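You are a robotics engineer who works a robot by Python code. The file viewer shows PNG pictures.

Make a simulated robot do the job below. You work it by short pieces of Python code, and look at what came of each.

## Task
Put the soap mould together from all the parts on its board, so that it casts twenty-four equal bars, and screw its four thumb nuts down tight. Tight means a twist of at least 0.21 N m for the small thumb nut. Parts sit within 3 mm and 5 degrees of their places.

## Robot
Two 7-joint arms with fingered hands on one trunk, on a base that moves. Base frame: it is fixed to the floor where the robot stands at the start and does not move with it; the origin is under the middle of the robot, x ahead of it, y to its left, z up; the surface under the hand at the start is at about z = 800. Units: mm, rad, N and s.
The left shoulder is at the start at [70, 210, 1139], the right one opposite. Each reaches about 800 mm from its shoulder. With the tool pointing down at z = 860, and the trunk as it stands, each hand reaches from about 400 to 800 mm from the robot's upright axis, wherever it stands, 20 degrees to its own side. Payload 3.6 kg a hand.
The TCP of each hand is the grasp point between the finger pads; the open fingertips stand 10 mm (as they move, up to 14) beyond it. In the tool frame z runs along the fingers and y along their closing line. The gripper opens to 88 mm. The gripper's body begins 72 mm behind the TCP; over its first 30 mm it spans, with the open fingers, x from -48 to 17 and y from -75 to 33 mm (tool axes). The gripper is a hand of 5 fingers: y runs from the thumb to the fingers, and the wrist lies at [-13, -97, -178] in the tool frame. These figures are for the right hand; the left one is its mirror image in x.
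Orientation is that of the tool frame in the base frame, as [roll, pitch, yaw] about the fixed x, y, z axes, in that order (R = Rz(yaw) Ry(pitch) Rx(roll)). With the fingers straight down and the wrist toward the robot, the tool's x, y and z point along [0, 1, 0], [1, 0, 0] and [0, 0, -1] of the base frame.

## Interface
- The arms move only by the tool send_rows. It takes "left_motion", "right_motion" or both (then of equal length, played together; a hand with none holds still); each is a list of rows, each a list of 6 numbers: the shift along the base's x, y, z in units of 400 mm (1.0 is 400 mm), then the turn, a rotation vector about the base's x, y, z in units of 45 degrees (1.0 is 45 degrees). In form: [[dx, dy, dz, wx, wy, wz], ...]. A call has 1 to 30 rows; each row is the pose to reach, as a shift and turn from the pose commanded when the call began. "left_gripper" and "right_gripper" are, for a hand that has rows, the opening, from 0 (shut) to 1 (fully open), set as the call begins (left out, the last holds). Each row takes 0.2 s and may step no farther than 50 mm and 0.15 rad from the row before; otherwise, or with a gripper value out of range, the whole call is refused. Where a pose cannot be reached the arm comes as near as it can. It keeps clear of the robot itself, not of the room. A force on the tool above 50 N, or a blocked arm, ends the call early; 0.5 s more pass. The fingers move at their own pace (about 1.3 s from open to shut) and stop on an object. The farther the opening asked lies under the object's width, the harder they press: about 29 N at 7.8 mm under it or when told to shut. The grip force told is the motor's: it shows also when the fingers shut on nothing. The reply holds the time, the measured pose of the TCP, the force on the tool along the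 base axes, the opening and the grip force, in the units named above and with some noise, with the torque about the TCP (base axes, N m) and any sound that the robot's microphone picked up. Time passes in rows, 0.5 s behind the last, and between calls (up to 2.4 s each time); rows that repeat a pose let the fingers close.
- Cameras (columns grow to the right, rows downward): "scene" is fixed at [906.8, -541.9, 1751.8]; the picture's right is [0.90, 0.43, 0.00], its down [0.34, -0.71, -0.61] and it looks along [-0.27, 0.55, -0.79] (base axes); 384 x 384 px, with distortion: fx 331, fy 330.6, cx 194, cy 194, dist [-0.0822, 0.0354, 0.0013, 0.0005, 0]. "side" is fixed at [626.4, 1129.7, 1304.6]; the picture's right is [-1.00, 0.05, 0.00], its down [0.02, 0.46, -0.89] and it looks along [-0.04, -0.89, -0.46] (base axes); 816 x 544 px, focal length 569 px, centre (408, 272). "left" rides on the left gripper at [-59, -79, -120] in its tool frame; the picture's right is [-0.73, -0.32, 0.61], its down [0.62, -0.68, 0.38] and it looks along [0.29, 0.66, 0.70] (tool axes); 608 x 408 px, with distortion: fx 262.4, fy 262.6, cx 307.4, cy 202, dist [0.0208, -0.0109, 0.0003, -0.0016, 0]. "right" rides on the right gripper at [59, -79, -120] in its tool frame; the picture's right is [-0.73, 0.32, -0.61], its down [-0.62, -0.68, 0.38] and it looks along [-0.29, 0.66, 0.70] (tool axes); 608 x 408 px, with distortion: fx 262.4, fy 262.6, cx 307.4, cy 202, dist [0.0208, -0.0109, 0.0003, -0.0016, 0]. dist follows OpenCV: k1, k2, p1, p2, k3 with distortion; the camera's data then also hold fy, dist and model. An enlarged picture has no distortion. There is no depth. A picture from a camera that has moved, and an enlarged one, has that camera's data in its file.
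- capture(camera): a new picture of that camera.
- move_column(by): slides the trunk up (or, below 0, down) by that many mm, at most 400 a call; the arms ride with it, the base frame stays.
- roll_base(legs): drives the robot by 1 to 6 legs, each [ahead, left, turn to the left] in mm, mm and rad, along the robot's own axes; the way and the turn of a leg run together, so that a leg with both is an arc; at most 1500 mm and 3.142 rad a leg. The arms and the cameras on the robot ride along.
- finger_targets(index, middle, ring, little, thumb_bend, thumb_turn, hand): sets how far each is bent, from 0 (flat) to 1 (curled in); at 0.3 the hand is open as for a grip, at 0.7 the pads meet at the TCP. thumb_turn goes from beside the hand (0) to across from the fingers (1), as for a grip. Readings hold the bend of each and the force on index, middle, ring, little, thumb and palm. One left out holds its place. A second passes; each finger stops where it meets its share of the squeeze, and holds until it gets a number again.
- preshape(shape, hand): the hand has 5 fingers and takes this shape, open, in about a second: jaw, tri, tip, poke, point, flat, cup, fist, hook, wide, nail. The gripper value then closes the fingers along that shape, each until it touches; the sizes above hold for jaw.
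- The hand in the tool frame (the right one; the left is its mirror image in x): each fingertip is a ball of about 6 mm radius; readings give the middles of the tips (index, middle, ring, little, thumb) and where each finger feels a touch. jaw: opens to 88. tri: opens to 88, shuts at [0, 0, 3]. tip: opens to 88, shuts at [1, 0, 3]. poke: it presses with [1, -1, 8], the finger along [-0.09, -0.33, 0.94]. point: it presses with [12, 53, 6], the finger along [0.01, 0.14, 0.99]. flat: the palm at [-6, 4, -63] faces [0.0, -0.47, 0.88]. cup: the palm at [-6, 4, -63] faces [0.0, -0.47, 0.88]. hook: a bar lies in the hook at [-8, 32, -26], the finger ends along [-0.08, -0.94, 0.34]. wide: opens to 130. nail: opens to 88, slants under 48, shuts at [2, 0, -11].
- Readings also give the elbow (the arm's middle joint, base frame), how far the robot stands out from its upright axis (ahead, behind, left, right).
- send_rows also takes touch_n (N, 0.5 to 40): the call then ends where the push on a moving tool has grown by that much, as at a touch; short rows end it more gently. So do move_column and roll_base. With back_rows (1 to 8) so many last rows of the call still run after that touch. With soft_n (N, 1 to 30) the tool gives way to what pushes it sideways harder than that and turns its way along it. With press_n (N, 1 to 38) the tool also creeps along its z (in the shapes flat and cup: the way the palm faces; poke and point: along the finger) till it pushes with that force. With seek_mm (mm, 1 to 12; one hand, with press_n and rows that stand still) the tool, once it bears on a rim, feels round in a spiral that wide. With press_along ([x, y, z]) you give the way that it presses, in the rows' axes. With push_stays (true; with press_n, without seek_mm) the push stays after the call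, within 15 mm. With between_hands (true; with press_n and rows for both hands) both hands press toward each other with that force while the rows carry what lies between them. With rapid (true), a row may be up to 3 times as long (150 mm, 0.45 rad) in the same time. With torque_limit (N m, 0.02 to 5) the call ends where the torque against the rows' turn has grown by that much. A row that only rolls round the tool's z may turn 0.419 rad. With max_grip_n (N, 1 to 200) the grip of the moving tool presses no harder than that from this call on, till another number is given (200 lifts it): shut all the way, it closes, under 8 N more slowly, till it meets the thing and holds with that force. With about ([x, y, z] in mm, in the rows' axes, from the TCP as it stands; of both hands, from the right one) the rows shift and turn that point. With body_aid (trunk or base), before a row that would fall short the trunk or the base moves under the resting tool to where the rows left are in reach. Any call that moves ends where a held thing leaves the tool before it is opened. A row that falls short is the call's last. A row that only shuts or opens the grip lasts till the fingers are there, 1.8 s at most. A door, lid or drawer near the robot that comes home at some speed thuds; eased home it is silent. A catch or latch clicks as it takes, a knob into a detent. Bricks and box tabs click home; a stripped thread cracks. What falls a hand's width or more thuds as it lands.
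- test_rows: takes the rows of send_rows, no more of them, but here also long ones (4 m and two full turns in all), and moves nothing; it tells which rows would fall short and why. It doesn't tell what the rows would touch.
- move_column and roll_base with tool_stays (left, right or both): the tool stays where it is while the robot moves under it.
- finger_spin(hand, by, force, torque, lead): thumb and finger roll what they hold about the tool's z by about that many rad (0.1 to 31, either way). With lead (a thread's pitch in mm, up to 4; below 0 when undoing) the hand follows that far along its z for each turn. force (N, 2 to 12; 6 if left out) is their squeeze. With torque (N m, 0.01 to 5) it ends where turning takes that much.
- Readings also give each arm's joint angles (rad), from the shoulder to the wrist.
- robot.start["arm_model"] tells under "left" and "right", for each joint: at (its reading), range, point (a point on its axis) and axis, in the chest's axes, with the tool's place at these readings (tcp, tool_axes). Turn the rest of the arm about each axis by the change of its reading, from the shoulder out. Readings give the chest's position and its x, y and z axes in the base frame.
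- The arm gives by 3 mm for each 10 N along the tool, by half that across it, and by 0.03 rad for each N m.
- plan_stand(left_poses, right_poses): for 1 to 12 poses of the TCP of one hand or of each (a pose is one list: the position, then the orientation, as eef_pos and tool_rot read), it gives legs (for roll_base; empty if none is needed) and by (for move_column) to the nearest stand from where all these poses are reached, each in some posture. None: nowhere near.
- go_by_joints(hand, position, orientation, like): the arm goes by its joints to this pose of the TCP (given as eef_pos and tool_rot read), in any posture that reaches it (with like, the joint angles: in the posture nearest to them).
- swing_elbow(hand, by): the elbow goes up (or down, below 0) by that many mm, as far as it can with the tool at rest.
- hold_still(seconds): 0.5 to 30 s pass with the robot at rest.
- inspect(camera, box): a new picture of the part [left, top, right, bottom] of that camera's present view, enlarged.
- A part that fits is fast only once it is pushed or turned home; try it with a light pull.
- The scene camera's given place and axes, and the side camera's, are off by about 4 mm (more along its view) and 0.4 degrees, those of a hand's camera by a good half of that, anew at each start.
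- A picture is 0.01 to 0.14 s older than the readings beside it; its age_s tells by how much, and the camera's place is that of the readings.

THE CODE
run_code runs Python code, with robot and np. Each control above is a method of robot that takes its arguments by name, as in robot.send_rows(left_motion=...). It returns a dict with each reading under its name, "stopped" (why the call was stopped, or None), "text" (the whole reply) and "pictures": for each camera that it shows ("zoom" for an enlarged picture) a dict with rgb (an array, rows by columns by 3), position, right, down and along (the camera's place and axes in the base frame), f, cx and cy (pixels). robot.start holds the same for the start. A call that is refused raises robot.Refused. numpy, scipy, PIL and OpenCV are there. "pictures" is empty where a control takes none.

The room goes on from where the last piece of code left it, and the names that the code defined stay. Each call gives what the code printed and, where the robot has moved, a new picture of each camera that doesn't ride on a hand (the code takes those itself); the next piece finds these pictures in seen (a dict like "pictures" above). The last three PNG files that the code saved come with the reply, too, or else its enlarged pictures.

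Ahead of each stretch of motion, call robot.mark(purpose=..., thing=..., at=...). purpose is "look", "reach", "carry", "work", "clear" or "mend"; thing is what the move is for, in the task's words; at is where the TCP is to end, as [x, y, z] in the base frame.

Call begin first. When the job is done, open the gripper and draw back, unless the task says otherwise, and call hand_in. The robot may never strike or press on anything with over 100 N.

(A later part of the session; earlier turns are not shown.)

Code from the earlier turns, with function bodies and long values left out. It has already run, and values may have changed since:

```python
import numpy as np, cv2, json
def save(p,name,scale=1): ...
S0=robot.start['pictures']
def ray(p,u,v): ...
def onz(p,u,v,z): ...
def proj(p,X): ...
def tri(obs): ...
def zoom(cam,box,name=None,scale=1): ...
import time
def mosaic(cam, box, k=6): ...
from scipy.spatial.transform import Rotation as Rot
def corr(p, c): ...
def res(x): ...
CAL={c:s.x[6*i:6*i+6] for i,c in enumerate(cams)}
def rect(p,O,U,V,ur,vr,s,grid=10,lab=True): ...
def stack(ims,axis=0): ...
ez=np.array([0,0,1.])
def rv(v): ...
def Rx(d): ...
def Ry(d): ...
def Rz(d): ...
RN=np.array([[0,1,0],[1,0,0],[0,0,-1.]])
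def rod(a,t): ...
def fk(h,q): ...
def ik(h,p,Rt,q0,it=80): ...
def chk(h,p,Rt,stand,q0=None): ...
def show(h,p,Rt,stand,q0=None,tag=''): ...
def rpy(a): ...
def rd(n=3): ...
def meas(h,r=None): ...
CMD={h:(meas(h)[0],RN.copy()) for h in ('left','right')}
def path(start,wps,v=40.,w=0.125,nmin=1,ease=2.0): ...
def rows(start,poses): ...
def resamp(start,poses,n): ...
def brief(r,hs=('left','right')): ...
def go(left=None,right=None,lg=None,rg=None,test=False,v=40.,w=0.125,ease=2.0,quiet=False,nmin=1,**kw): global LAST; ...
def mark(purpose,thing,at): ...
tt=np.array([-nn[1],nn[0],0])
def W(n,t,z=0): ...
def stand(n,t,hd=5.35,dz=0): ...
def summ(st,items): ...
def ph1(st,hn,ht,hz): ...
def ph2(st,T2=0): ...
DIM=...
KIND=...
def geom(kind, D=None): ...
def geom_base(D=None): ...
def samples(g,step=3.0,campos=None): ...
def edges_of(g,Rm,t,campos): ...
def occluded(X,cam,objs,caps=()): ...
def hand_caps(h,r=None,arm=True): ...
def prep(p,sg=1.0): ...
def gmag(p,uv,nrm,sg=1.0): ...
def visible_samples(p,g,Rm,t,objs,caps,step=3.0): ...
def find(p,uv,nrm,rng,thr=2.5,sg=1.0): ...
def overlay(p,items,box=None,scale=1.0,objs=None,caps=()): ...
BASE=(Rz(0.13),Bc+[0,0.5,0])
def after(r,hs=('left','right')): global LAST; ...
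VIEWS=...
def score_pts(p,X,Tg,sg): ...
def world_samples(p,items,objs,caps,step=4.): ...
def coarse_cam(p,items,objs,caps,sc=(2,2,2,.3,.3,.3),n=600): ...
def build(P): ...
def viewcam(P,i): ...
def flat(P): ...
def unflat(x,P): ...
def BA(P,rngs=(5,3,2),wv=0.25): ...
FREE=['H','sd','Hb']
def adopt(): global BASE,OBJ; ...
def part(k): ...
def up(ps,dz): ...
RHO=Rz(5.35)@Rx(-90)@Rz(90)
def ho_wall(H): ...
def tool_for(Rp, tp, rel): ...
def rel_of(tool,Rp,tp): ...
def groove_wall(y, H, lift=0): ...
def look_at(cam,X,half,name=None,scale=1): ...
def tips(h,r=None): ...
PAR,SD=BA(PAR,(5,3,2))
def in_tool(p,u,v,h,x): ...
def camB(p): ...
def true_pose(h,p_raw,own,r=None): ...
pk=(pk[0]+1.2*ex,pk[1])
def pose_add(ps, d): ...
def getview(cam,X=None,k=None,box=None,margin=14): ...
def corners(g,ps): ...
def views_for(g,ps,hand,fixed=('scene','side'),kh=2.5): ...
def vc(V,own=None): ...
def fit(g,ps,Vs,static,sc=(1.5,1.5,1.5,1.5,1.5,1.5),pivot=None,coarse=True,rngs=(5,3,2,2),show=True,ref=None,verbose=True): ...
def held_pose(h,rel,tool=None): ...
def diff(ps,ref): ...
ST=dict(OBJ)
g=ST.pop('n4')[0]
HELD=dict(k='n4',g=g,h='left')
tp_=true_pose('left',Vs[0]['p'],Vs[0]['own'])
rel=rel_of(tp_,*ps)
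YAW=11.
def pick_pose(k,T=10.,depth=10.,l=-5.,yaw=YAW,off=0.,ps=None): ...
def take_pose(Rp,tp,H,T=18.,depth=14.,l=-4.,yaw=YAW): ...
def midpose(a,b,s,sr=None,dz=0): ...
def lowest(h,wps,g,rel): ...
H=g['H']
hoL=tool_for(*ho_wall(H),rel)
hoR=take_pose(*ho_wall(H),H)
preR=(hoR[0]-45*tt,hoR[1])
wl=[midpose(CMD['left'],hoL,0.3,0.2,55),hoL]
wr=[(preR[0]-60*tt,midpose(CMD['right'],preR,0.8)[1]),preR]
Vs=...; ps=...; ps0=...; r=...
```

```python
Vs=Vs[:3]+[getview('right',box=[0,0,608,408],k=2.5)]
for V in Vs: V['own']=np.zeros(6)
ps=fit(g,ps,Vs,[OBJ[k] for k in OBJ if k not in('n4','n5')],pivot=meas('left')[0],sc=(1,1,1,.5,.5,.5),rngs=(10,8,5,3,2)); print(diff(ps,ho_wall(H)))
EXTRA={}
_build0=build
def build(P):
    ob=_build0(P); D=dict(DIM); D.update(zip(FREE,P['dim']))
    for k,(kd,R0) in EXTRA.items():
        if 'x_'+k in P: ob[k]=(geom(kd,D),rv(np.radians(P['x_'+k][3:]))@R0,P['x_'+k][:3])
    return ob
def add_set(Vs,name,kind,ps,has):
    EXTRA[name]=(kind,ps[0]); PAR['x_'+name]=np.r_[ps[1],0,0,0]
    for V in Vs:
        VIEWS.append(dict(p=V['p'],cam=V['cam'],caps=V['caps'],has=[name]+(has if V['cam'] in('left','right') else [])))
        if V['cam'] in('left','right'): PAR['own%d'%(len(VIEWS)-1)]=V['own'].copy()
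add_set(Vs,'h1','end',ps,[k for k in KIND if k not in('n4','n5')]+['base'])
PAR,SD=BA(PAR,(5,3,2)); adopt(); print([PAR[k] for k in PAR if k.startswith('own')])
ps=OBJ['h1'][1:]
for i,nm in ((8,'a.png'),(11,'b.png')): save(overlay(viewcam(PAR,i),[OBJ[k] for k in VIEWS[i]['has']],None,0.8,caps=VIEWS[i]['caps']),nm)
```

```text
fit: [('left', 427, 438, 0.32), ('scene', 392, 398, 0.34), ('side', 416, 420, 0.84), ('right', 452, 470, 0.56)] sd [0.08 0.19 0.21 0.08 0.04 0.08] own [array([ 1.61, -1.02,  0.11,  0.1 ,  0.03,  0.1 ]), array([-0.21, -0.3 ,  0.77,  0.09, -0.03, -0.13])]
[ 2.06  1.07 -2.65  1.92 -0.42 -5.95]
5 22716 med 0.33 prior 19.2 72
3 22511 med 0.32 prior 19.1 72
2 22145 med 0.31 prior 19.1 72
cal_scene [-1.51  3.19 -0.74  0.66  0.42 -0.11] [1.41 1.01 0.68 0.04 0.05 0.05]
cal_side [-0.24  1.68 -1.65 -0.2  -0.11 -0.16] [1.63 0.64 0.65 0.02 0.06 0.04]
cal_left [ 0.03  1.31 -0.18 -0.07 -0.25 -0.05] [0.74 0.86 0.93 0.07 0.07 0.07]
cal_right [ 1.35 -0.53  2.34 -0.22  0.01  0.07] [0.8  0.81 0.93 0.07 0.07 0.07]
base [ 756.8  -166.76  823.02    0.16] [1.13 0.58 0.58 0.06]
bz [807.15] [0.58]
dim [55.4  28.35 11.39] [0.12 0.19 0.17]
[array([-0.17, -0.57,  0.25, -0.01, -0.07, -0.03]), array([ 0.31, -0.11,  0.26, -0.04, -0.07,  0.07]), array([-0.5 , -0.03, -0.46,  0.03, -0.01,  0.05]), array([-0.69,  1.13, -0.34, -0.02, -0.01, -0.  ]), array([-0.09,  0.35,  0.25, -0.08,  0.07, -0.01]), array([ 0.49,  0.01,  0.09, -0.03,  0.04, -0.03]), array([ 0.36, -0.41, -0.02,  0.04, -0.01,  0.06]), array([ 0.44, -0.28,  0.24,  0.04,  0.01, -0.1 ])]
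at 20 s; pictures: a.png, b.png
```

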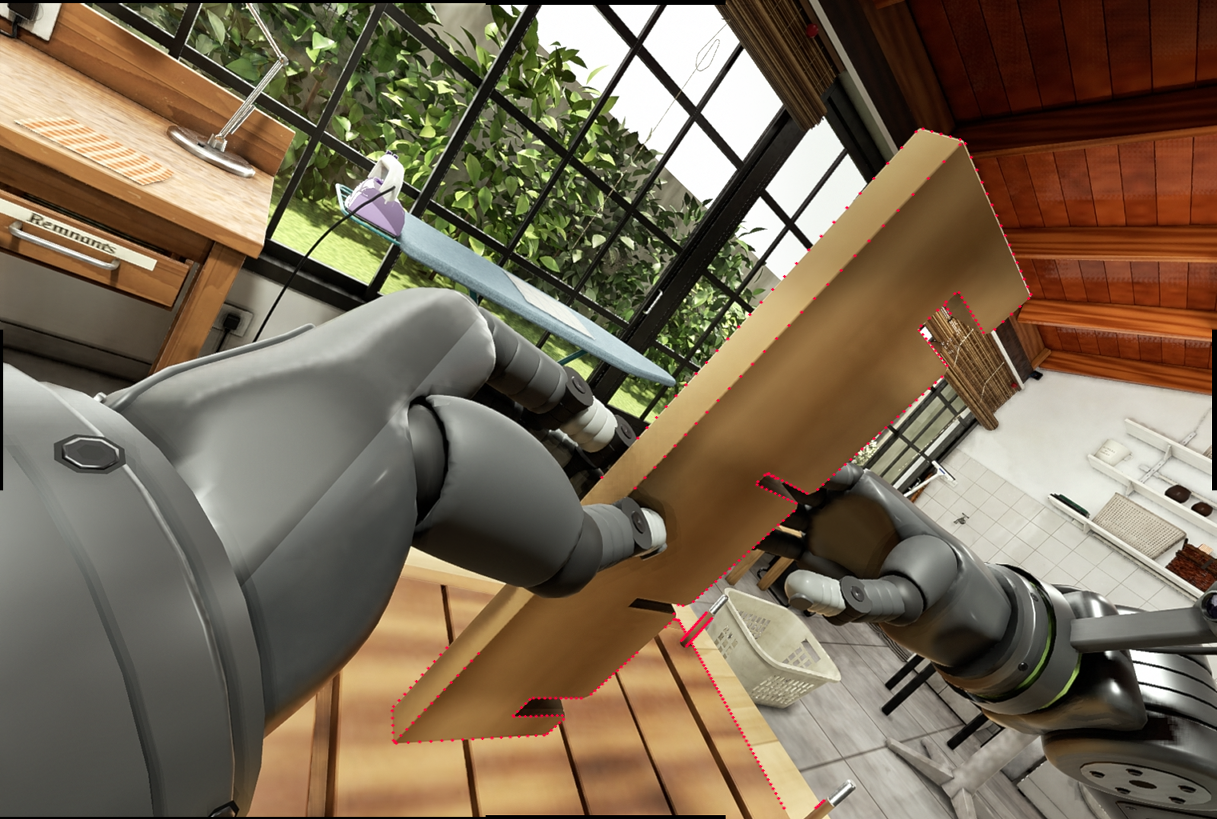

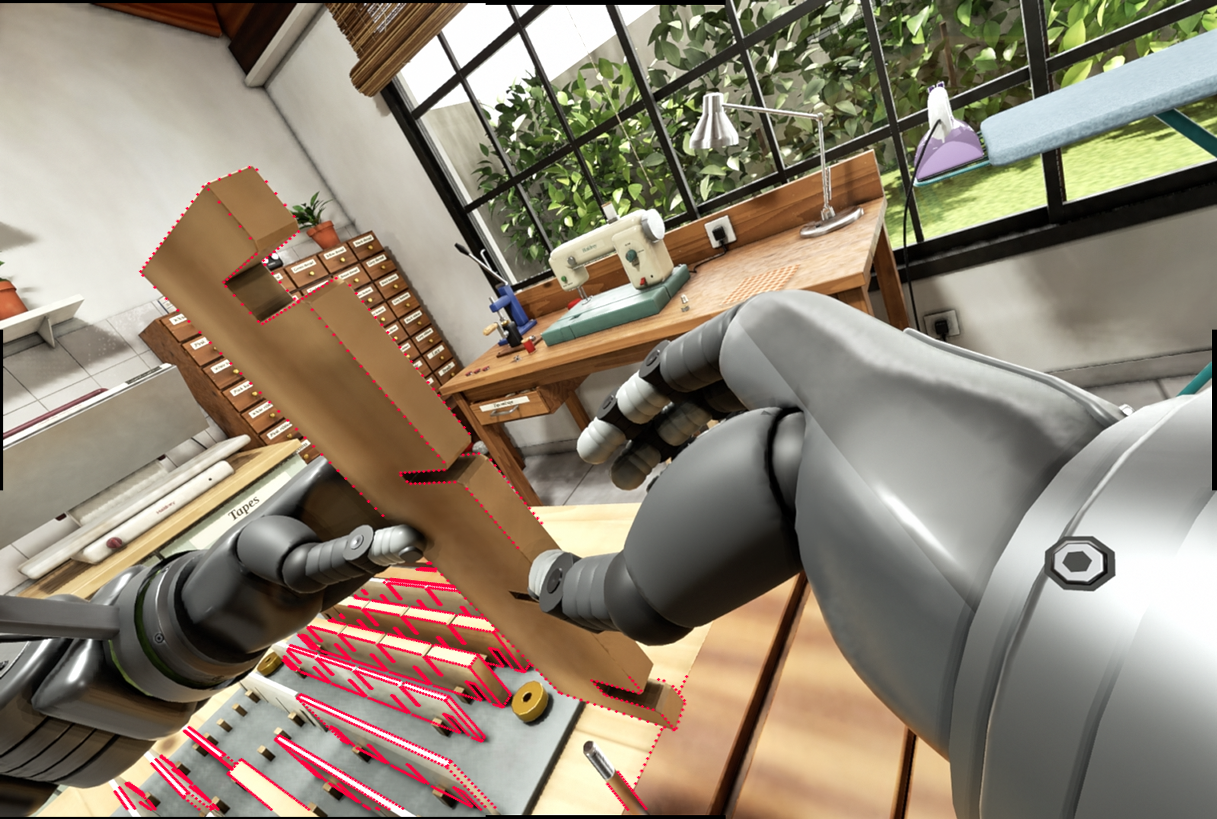

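```python
def refresh():
    for k in list(ST):
        if k in OBJ and k not in MOVED: ST[k]=OBJ[k]
MOVED={'n5'}; refresh(); g=geom('end'); H=g['H']
CMD['right']=true_pose('right',Vs[3]['p'],PAR['own11'])
hoR=take_pose(*ps,H,yaw=7.)
mark('reach','end wall',hoR[0])
r=go(right=[(hoR[0]+ps[0]@[0,0,-20],hoR[1]),hoR+(14,)],v=25,ease=1.0)
r=go(right=[CMD['right']],rg=0); print(np.array(r['right_fingertips']),r['left_force'],r['left_wrist_torque'])
if r['right_finger_force']>20 and not r['stopped']:
    mark('clear','end wall',CMD['left'][0]+40*tt)
    r=go(left=[CMD['left']],lg=24/88); brief(r,['right']); print(np.array(r['right_fingertips']))
    relR=rel_of(meas('right'),*ps)
    ps0=ps; Vs=views_for(g,ps0,'right')
    ps=fit(g,ps0,Vs,ST.values(),pivot=meas('right')[0]); print(diff(ps,ps0))
```

```text
4 rows
t=21.9 stopped=None
  > right joints allow a turn about the tool's z of: [2.967, -6.283]
   right [ 656.7  -20.7 1075.3] dev [-0.05  0.76 -0.29] [-0.39 -0.01  0.29] F [0.  0.3 0. ] M [-0.01 -0.03  0.01] w 31.5 grip 0.0 [0. 0. 0. 0. 0. 0.] q [ 0.82  0.61 -1.04  2.14  0.3  -0.6   1.92]
2 rows
t=24.0 stopped=None
  > right joints allow a turn about the tool's z of: [2.967, -6.283]
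   right [ 656.8  -20.8 1075.3] dev [ 0.05  0.66 -0.29] [-0.38 -0.11  0.31] F [ 0.3 -0.2 -0.2] M [ 0.02 -0.06  0.  ] w 4.7 grip 29.2 [14.6  6.6  4.3  0.  25.7  0. ] q [ 0.82  0.61 -1.04  2.14  0.3  -0.59  1.92]
[[  4.6   9.    2.9]
 [ -8.9   7.9   3. ]
 [-24.1   3.9   1.6]
 [-35.3   4.8 -10.3]
 [  0.7 -10.6   2.3]] [0.1, 0.2, -2.2] [0.0, 0.09, 0.0]
2 rows
t=25.4 stopped=None
  > left joints allow a turn about the tool's z of: [1.745, 0.0]
   left [ 654.9   24.  1076.1] dev [-1.23 -1.48 -0.22] [-0.22  0.11  0.11] F [-0.2  0.   0.1] M [ 0.    0.   -0.01] w 24.5 grip 0.0 [0.  0.1 0.  0.  0.1 0. ] q [ 0.47  1.11 -0.69  2.12  2.4  -0.12  0.09]
t=25.4 stopped=None
  > left joints allow a turn about the tool's z of: [1.745, 0.0]
   right [ 656.9  -20.8 1075.1] dev [ 0.15  0.66 -0.49] [-0.39 -0.01  0.29] F [-0.2 -0.4  0. ] M [-0.03  0.01 -0.01] w 3.6 grip 29.2 [16.4  6.5  3.3  0.1 26.1  0. ] q [ 0.82  0.61 -1.04  2.14  0.31 -0.6   1.92]
[[  4.6   9.4   3.3]
 [ -8.7   6.    3.5]
 [-22.9   3.3   0.4]
 [-35.3   4.8 -10.3]
 [  2.  -10.3   2.1]]
fit: [('right', 194, 428, 0.77), ('scene', 119, 347, 1.02), ('side', 121, 418, 0.65)] sd [0.15 0.4  0.39 0.17 0.1  0.21] own [array([-0.07, -0.59,  0.52,  0.05, -0.03, -0.04])]
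[-2.15 -5.33  3.88  1.78 -2.67  3.46]
at 25 s; pictures: scene, side, a.png, b.png
```

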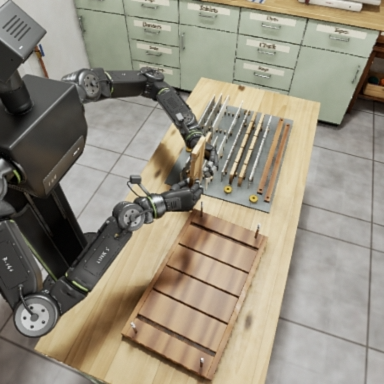

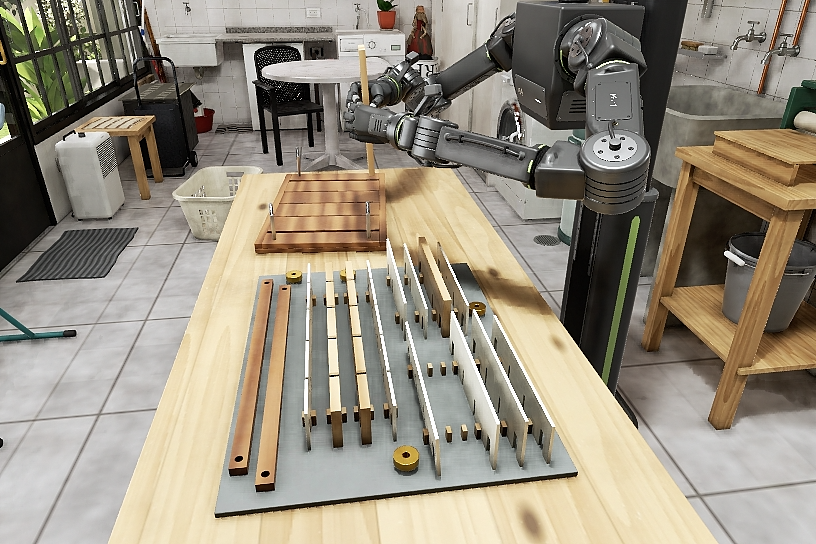

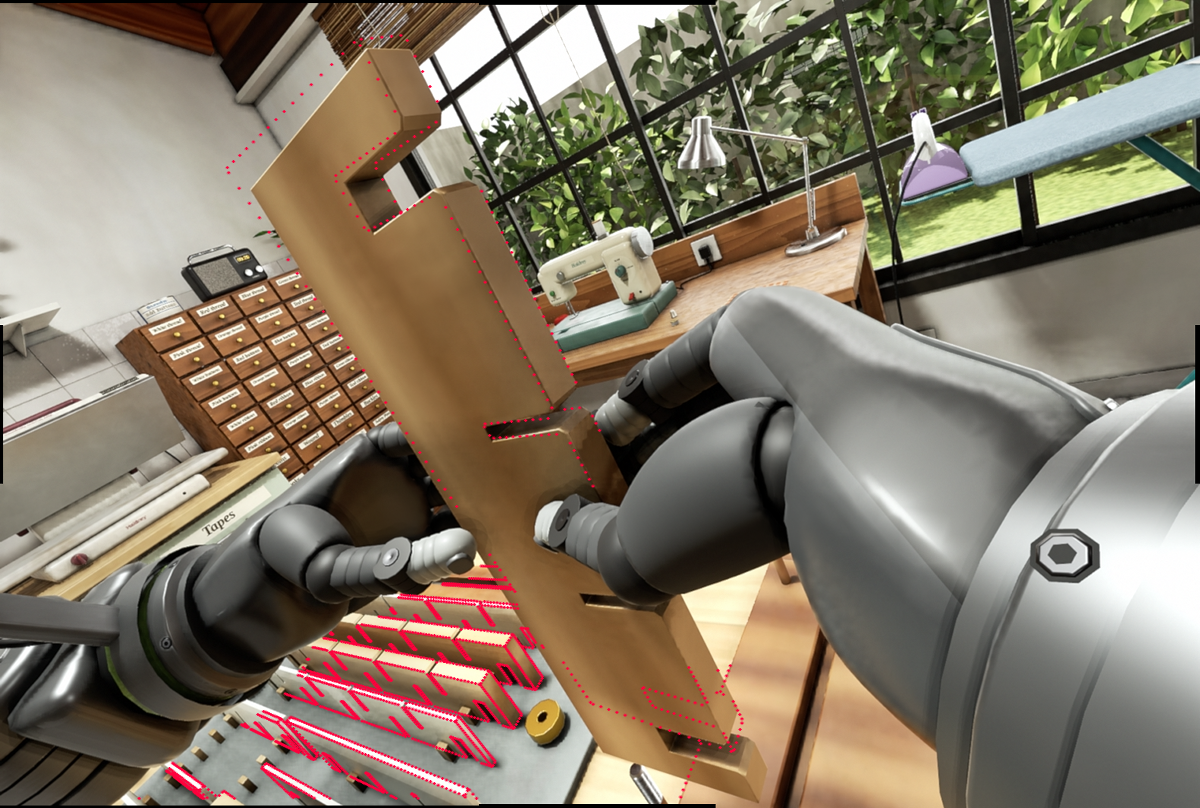

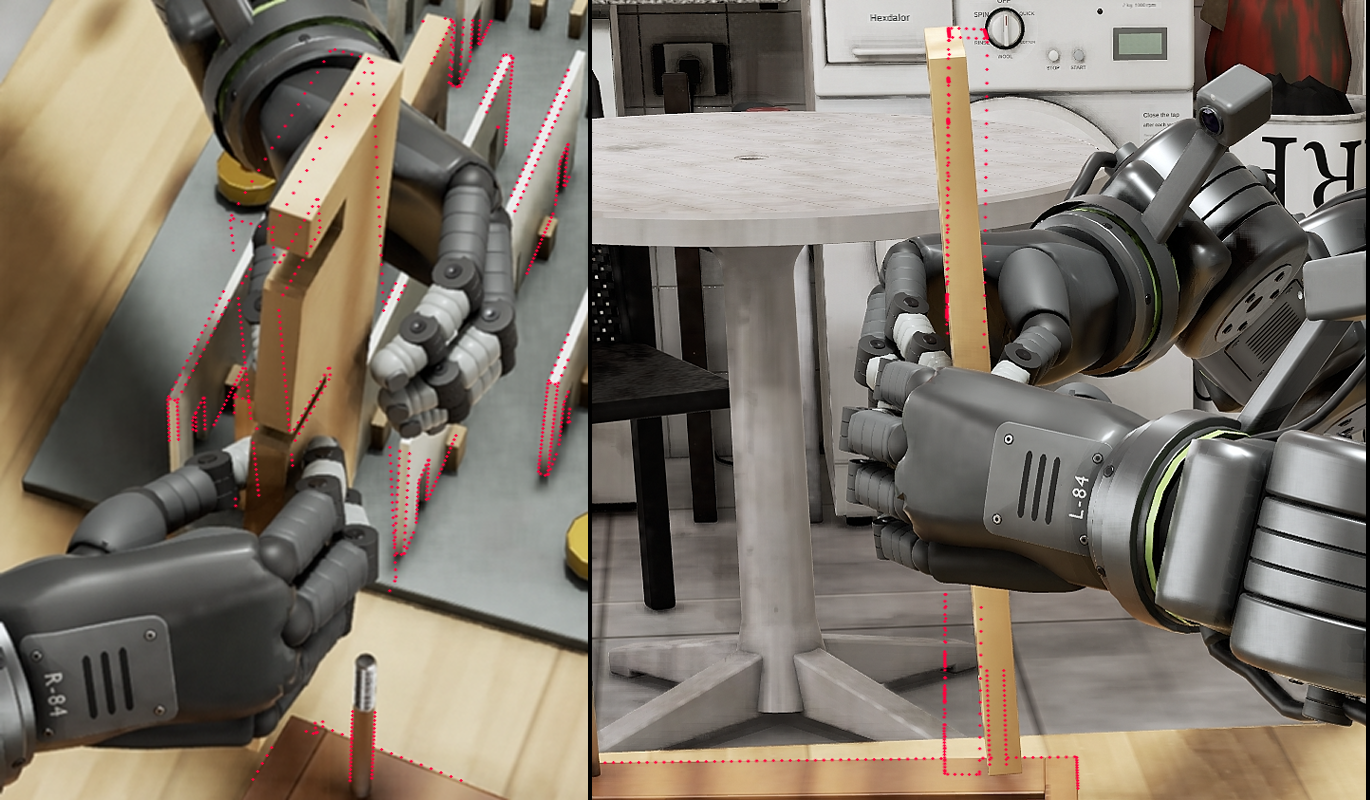

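```python
def odt(p):
    if 'odt' in p: return p['odt']
    gx,gy=prep(p,1.0); m=gx**2+gy**2; c=m.argmax(2)[...,None]; ax=np.take_along_axis(gx,c,2)[...,0]; ay=np.take_along_axis(gy,c,2)[...,0]
    ed=cv2.Canny((ax*8).astype(np.int16),(ay*8).astype(np.int16),16,32,L2gradient=True)>0; an=np.arctan2(ay,ax)%np.pi; D=[]
    for b in range(12):
        da=np.abs((an-b*np.pi/12+np.pi/2)%np.pi-np.pi/2); mk=(ed&(da<np.radians(16))).astype(np.uint8)
        n,lab,stt,_=cv2.connectedComponentsWithStats(mk,connectivity=8); mk=mk&(stt[lab,4]>=7)
        D.append(cv2.distanceTransform((1-mk).astype(np.uint8),cv2.DIST_L2,3))
    p['odt']=np.stack(D); return p['odt']
def wide(g,ps,Vs,static,pivot,sc,seed=0,N=1500):
    rng=np.random.default_rng(seed); sc=np.array(sc,float); SM=[]
    for V in Vs:
        p=vc(V); X,Tg=world_samples(p,[(g,)+ps],list(static)+[(g,)+ps],V['caps'],7.)
        if len(X)>10: SM.append((p,odt(V['p']),X-pivot,Tg,p['f']/((pivot-p['position'])@p['along'])))
    def cost(Z,tr):
        d=Z*sc; Rr=Rot.from_rotvec(np.radians(d[:,3:])).as_matrix(); f=0
        for p,D,X,Tg,ppm in SM:
            B=camB(p); Xc=(np.einsum('nij,mj->nmi',Rr,X)+(pivot+d[:,:3]-p['position'])[:,None])@B; Tc=np.einsum('nij,mj->nmi',Rr,Tg)@B
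            x=Xc[...,0]/Xc[...,2]; y=Xc[...,1]/Xc[...,2]; an=np.arctan2(Tc[...,0]-x*Tc[...,2],-(Tc[...,1]-y*Tc[...,2]))%np.pi
            u=(x*p['f']+p['cx']).astype(int); v=(y*p['f']+p['cy']).astype(int); ins=(u>=0)&(u<D.shape[2])&(v>=0)&(v<D.shape[1])
            dd=D[np.round(an/(np.pi/12)).astype(int)%12,np.clip(v,0,D.shape[1]-1),np.clip(u,0,D.shape[2]-1)]/ppm
            f=f+np.where(ins,np.minimum(dd,tr),tr*0.6).mean(1)/tr
        return f/len(SM)+0.003*(Z**2).sum(1)
    best=None
    for rep in range(3):
        mu=np.zeros(6); C=np.eye(6)*(1.0,2.0,0.3)[rep]
        for tr in (8,8,6,5,4,3,3,2,2,1.5,1.5,1,1,1):
            Z=rng.multivariate_normal(mu,C,N if tr>4 else N//3); Z[0]=mu; f=cost(Z,tr); el=Z[np.argsort(f)[:len(Z)//15]]; mu=el.mean(0); C=0.8*np.cov(el.T)+0.25*C
        c=cost(mu[None],1.2)[0]
        if best is None or c<best[0]: best=(c,mu)
    d=best[1]*sc; Rr=rv(np.radians(d[3:])); return (Rr@ps[0],pivot+Rr@(ps[1]-pivot)+d[:3]),best[0]
def locate(g,ps,Vs,static,pivot,sc=(1.5,1.5,1.5,4,4,4),ref=None,**kw):
    static=list(static); rf=static if ref is None else list(ref); pivot=np.array(pivot,float)
    for V in Vs:
        if V['cam'] in('left','right') and rf:
            try: V['own']=coarse_cam(vc(V,np.zeros(6)),rf,static+[(g,)+ps],V['caps'],sc=(.7,.7,.7,.12,.12,.12),n=400)
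            except Exception as e: print('no ref')
    ps,c=wide(g,ps,Vs,static,pivot,sc); print('wide cost %.2f'%c,end=' ')
    return fit(g,ps,Vs,static,pivot=pivot,coarse=False,ref=rf,**kw)
t=time.time(); ps=locate(g,ps0,Vs,ST.values(),meas('right')[0]); print(diff(ps,ps0),time.time()-t)
```

```text
wide cost 0.25 fit: [('right', 443, 477, 0.5), ('scene', 321, 329, 0.28), ('side', 409, 410, 0.33)] sd [0.07 0.26 0.2  0.08 0.03 0.09] own [array([ 0.41, -0.66,  0.58,  0.03, -0.05,  0.02])]
[ 2.49 -0.56  0.56  0.43  2.34  8.89] 14.437036752700806
at 25 s; pictures: a.png, b.png
```

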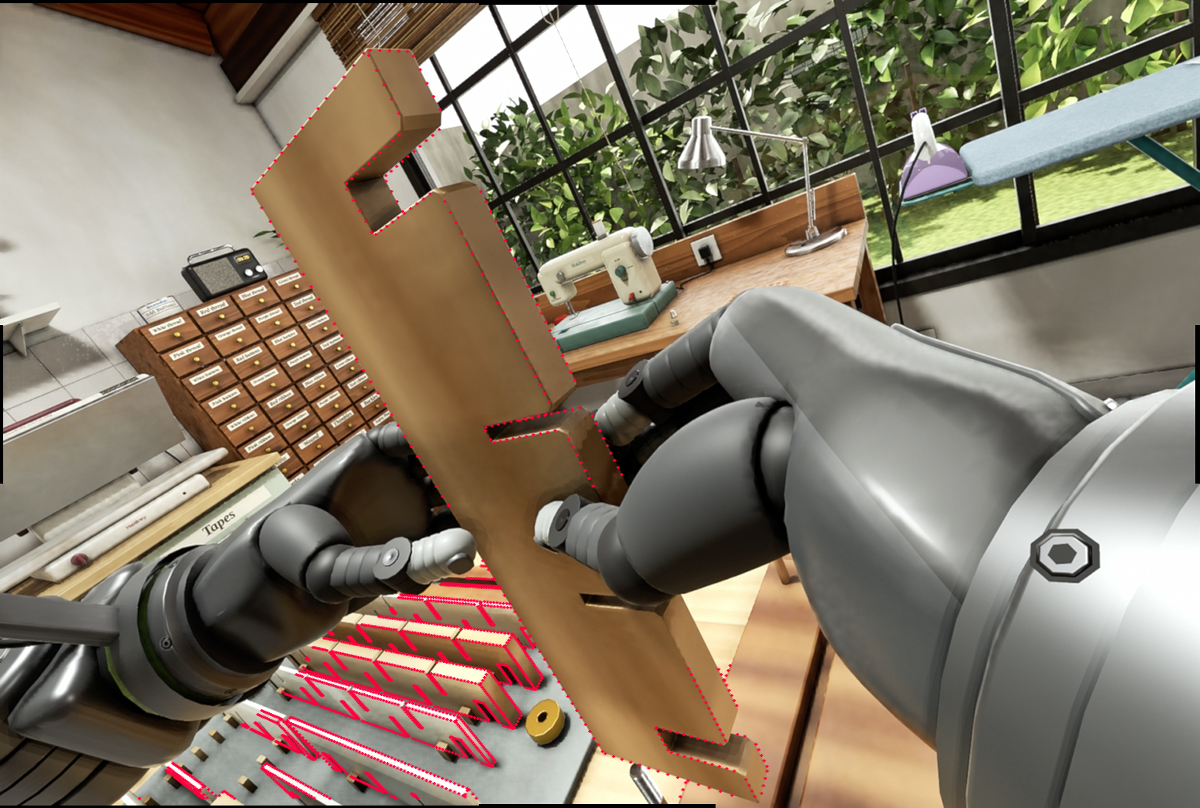

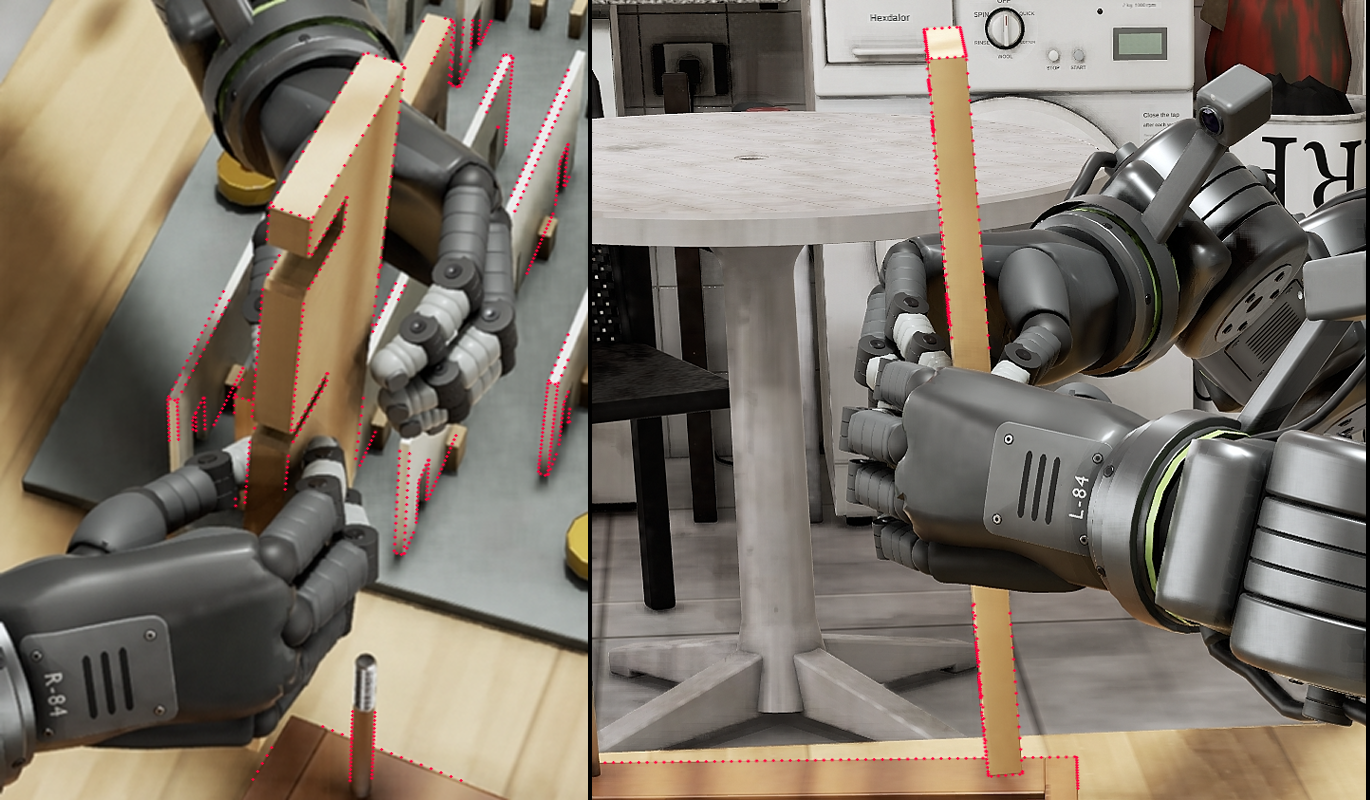

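```python
CMD['right']=true_pose('right',Vs[0]['p'],Vs[0]['own']); relR=rel_of(CMD['right'],*ps); print(relR[1],relR[0])
CMD['left']=meas('left')
hv=tool_for(*groove_wall(-172,H,12+25),relR); c0=CMD['right']; a=(c0[0]-35*tt,c0[1])
wr=[a,midpose(a,up(hv,75),0.6,0.7,25),up(hv,75),hv+(25,)]; print(lowest('right',wr,g,relR))
pk=pick_pose('n3',yaw=0); c0=CMD['left']; wl=[(c0[0]+60*tt,c0[1]),up(pk,130)]
r=go(left=wl,right=wr,test=True)
if 'every row' in r['text']:
    mark('carry','end wall',hv[0])
    r=go(left=wl,right=wr); print(np.array(r['right_fingertips']))
    ps0=held_pose('right',relR); Vs=views_for(g,ps0,'right')
    ps=locate(g,ps0,Vs,ST.values(),meas('right')[0],ref=[ST['base']]); print(diff(ps,ps0),diff(ps,groove_wall(-172,H)))
```

```text
[10.81  1.12 52.54] [[-0.92  0.27  0.27]
 [-0.27 -0.96  0.04]
 [ 0.27 -0.03  0.96]]
[951. 949. 944. 938. 934. 931. 929. 928. 928. 929. 931. 934. 938. 940.
 937. 933. 929. 926. 917. 897. 873. 854. 848.]
23 rows; every row is in reach
left fingertips at the last pose, as now bent (base frame): [[537.0, 539.0, 991.0], [536.0, 553.0, 993.0], [535.0, 566.0, 999.0], [535.0, 577.0, 1011.0], [500.0, 540.0, 993.0]]
right fingertips at the last pose, as now bent (base frame): [[746.0, -331.0, 896.0], [760.0, -330.0, 901.0], [773.0, -329.0, 908.0], [780.0, -325.0, 920.0], [753.0, -349.0, 899.0]]
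23 rows
t=30.5 stopped=None
  > left joints allow a turn about the tool's z of: [1.047, -1.222]
  > right joints allow a turn about the tool's z of: [0.873, -4.363]
   left [518.7 543.2 994.8] dev [-0.38  1.34  0.25] [-0.22  0.18  0.17] F [ 0.  -0.4  0.8] M [ 0.01 -0.01 -0.04] w 24.4 grip 0.0 [0.1 0.1 0.  0.  0.  0. ] q [-0.7   1.26  0.95  1.51  1.38 -1.11 -0.37]
   right [ 752.2 -338.5  903. ] dev [-1.03  0.13  1.49] [0.23 0.17 0.04] F [-0.6 -0.5  0.1] M [ 0.   -0.01 -0.02] w 3.7 grip 28.9 [16.3  7.5  4.7  0.  28.5  0. ] q [ 1.74  0.91 -2.19  1.42 -0.64  0.84  1.3 ]
[[  6.4   7.7   3.5]
 [ -8.7   6.    3.5]
 [-22.8   5.    0.5]
 [-35.3   4.8 -10.3]
 [  0.3 -10.6   1.2]]
wide cost 0.30 fit: [('right', 446, 464, 0.36), ('scene', 326, 337, 0.45), ('side', 573, 576, 0.35)] sd [0.07 0.09 0.09 0.11 0.06 0.05] own [array([ 0.11,  0.62,  0.45, -0.07,  0.  ,  0.06])]
[ 0.77  3.11  3.54 -2.12 -0.15 -8.05] [ -0.42   2.74 -34.92  -1.88  -0.3   -8.09]
at 31 s; pictures: scene, side, a.png, b.png
```

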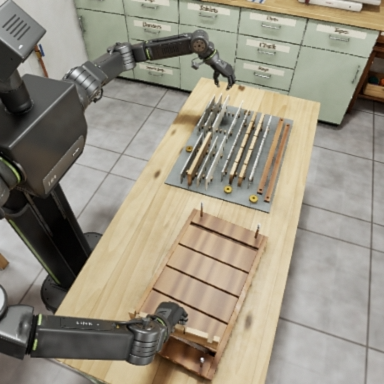

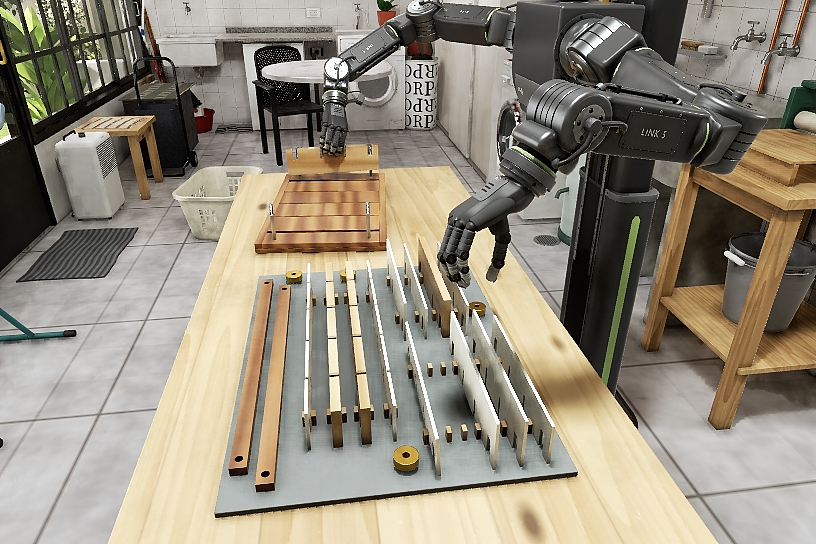

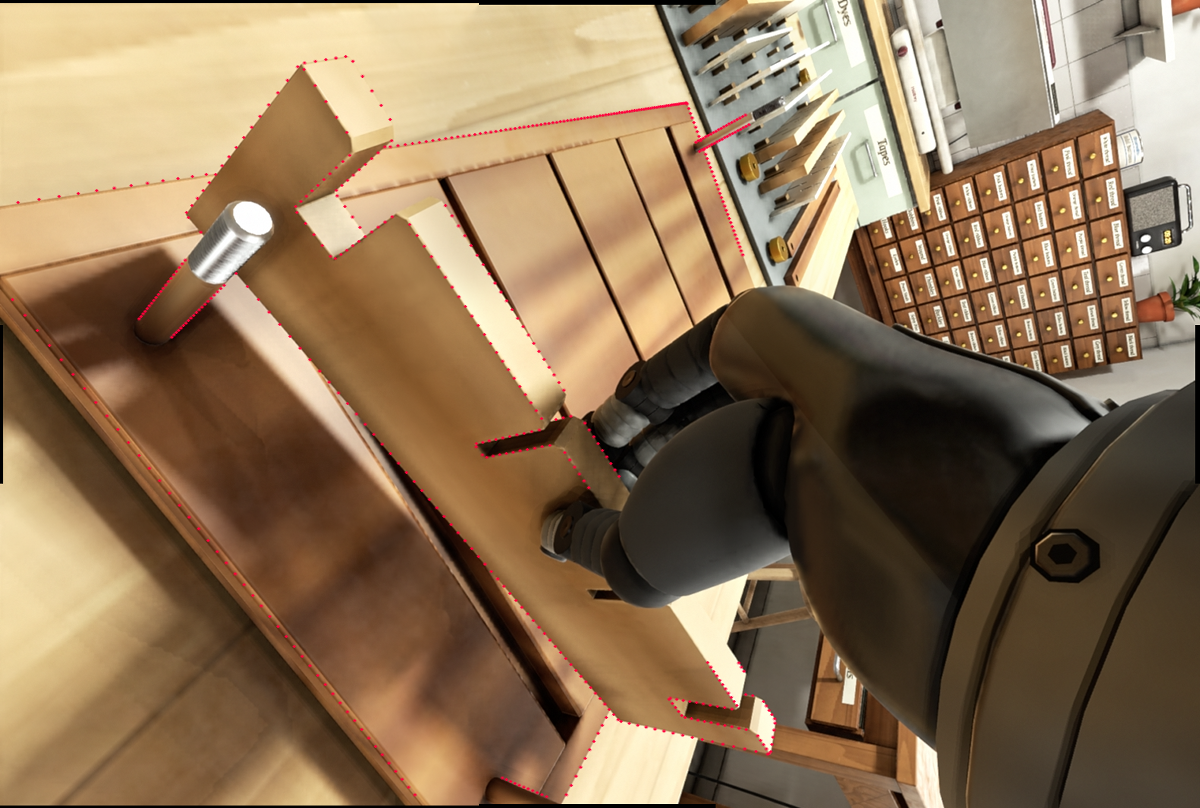

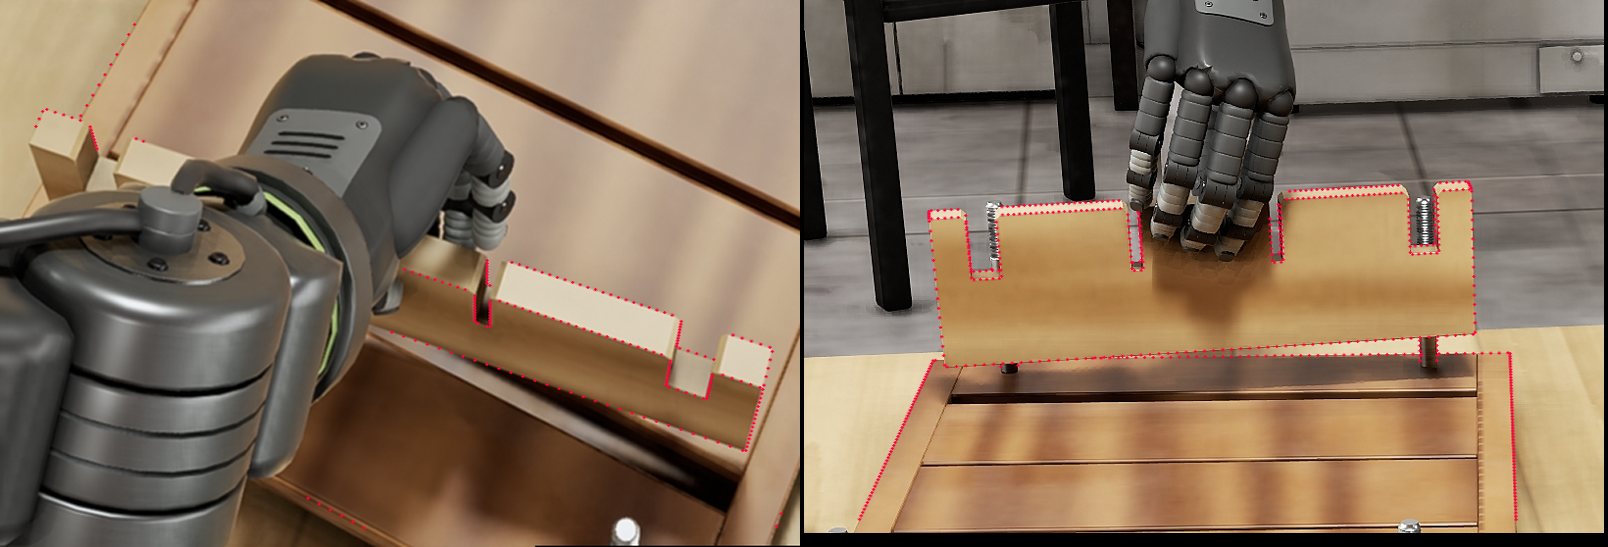

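```python
def sync(h,Vs):
    V=[v for v in Vs if v['cam']==h][0]; CMD[h]=true_pose(h,V['p'],V['own']); return CMD[h]
def measure(h,g,rel,ref,target=None,sc=(1.5,1.5,1.5,4,4,4),fixed=('scene','side'),**kw):
    ps0=held_pose(h,rel); Vs=views_for(g,ps0,h,fixed)
    ps=locate(g,ps0,Vs,ST.values(),meas(h)[0],sc=sc,ref=[ST[k] for k in ref],**kw)
    tp=sync(h,Vs); r2=rel_of(tp,*ps); print('moved in hand',diff(r2,rel),'to target',diff(ps,target) if target else '')
    return ps,r2,Vs
sync('right',Vs); relR=rel_of(CMD['right'],*ps)
tg=tool_for(*groove_wall(-172,H,12+4),relR)
mark('carry','end wall',tg[0])
r=go(right=[midpose(CMD['right'],tg,0.5,0.9),tg],v=12,w=0.06,ease=1.0); print(np.array(r['right_fingertips']))
ps,relR,Vs=measure('right',g,relR,['base'],groove_wall(-172,H))
```

```text
4 rows
t=31.8 stopped=None
  > right joints allow a turn about the tool's z of: [0.698, -4.363]
   right [ 753.9 -337.   882.3] dev [ 0.4   0.12 -1.5 ] [-0.13  0.13  0.06] F [0.2 0.6 0. ] M [0.   0.01 0.  ] w 3.9 grip 29.2 [16.2  7.6  4.4  0.1 28.2  0. ] q [ 1.71  0.93 -2.2   1.46 -0.64  0.69  1.38]
[[  5.4   7.3   3.5]
 [ -8.7   6.    3.5]
 [-22.8   5.    0.5]
 [-35.3   4.8 -10.3]
 [ -0.6 -10.6   2.9]]
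wide cost 0.22 fit: [('right', 442, 462, 0.45), ('scene', 408, 427, 0.33), ('side', 611, 613, 0.27)] sd [0.06 0.08 0.09 0.12 0.06 0.05] own [array([ 1.98,  0.98,  0.71,  0.05, -0.04, -0.11])]
moved in hand [-1.78  0.59 -0.64  0.42  0.    0.34] to target [  0.43  -0.13 -16.05   0.24  -0.1    0.17]
at 32 s; pictures: scene, side, a.png, b.png
```

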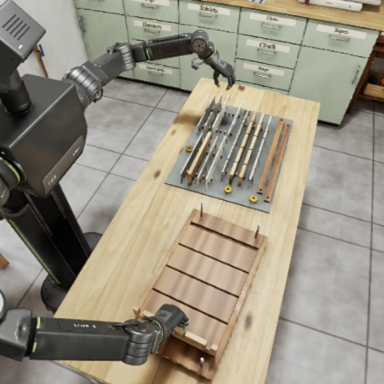

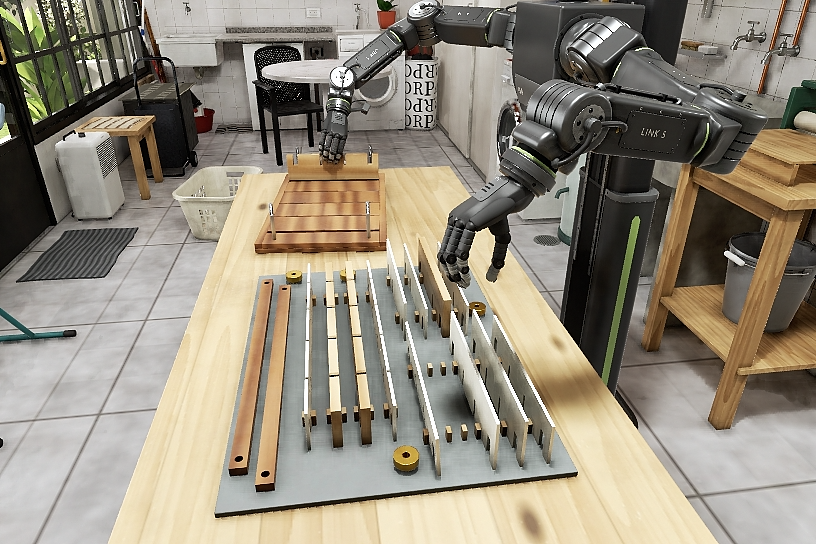

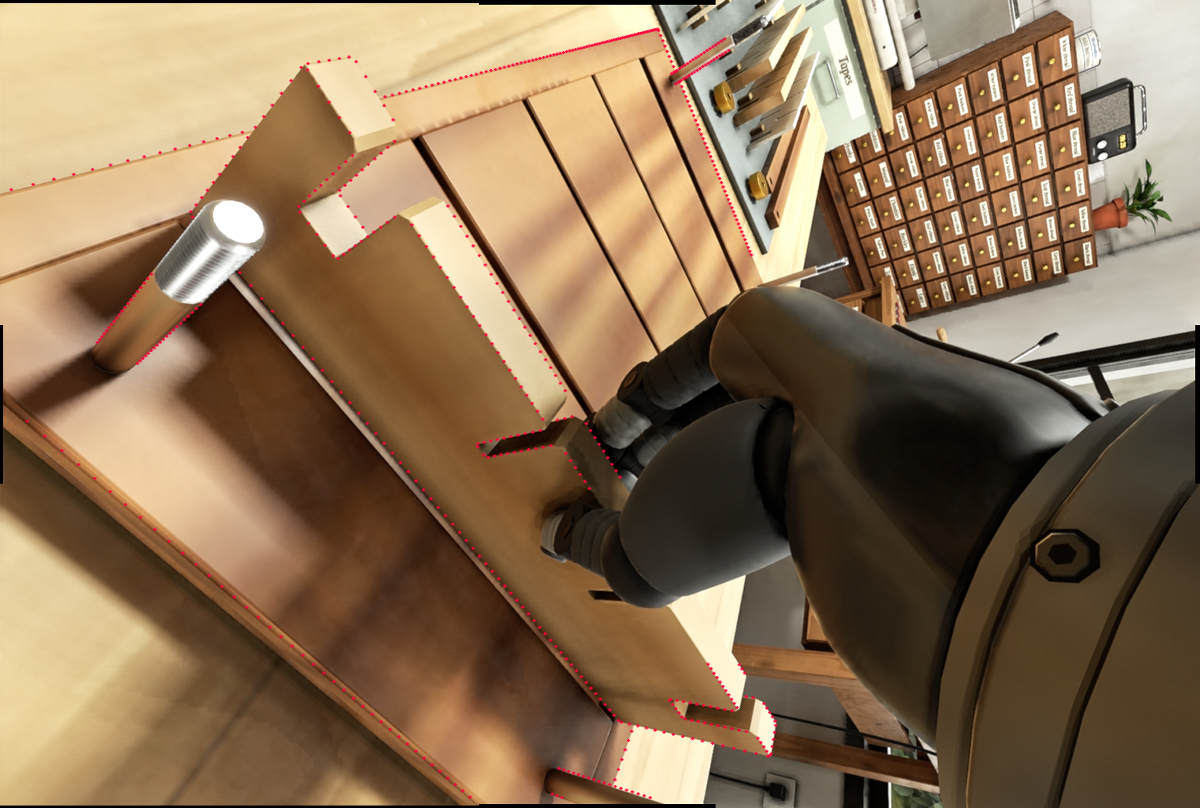

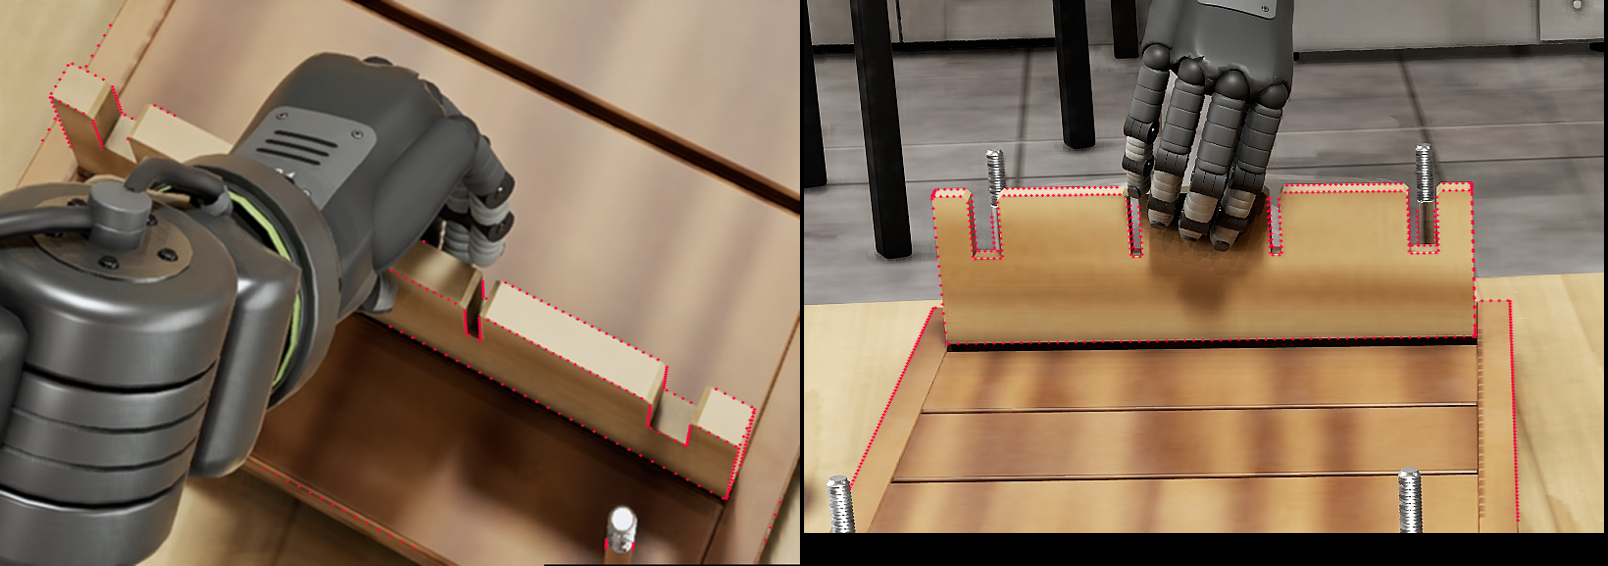

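```python
bx,by=BASE[0][:,0],BASE[0][:,1]
def endcheck(Vs,y,t,name='c.png'):
    ims=[]
    for V in Vs:
        if V['cam']=='side': ims.append(stack([rect(vc(V),BASE[1]+by*(y+t/2)+bx*x,-bx,ez,(-8,8),(-6,14),18,1,False) for x in (119,-119)],1))
        else: ims.append(stack([rect(vc(V),BASE[1]+by*(y-t/2)+bx*x,-bx,ez,(-8,8),(-6,14),18,1,False) for x in (119,-119)],1))
    save(stack(ims),name)
endcheck(Vs,-172,12,'a.png')
t1=tool_for(*groove_wall(-172,H,12+2),relR); t2=tool_for(*groove_wall(-172,H,-2),relR)
mark('carry','end wall',t2[0])
r=go(right=[t1+(2,),t2+(3,)],ease=0,touch_n=7)
ps,relR,Vs=measure('right',g,relR,['base'],groove_wall(-172,H),sc=(1,1,1,1.5,1.5,1.5),show=False)
look_at('side',ps[1]+[0,0,30],95,'b.png',1.4);
```

```text
7 rows
t=33.8 stopped=stopped in row 7 (right hand): the force on the tool changed by as much as was asked; the commanded pose now lies on the row's line, as far along as the tool got
  > right joints allow a turn about the tool's z of: [3.316, -4.189]
  > stopped in row 7 (right hand): the force on the tool changed by as much as was asked; the commanded pose now lies on the row's line, as far along as the tool got
   right [ 753.1 -336.9  872.3] dev [-2.16 -0.77  7.15] [ 0.18  0.12 -0.25] F [-0.3  0.1  2.6] M [ 0.    0.07 -0.04] w 4.3 grip 28.8 [17.3  7.   4.3  0.1 28.3  0. ] q [ 1.68  0.92 -2.2   1.45 -0.63  0.68  1.36]
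wide cost 0.25 fit: [('right', 352, 371, 0.42), ('scene', 351, 359, 0.33), ('side', 510, 513, 0.37)] sd [0.06 0.08 0.1  0.24 0.06 0.05] own [array([ 0.28,  0.42,  0.13, -0.02, -0.12, -0.06])]
moved in hand [-1.17 -0.83 -1.82  0.01 -2.77 -0.19] to target [-3.03  0.1  -6.82  0.07 -2.91  0.01]
at 34 s; pictures: scene, side, a.png, b.png
```

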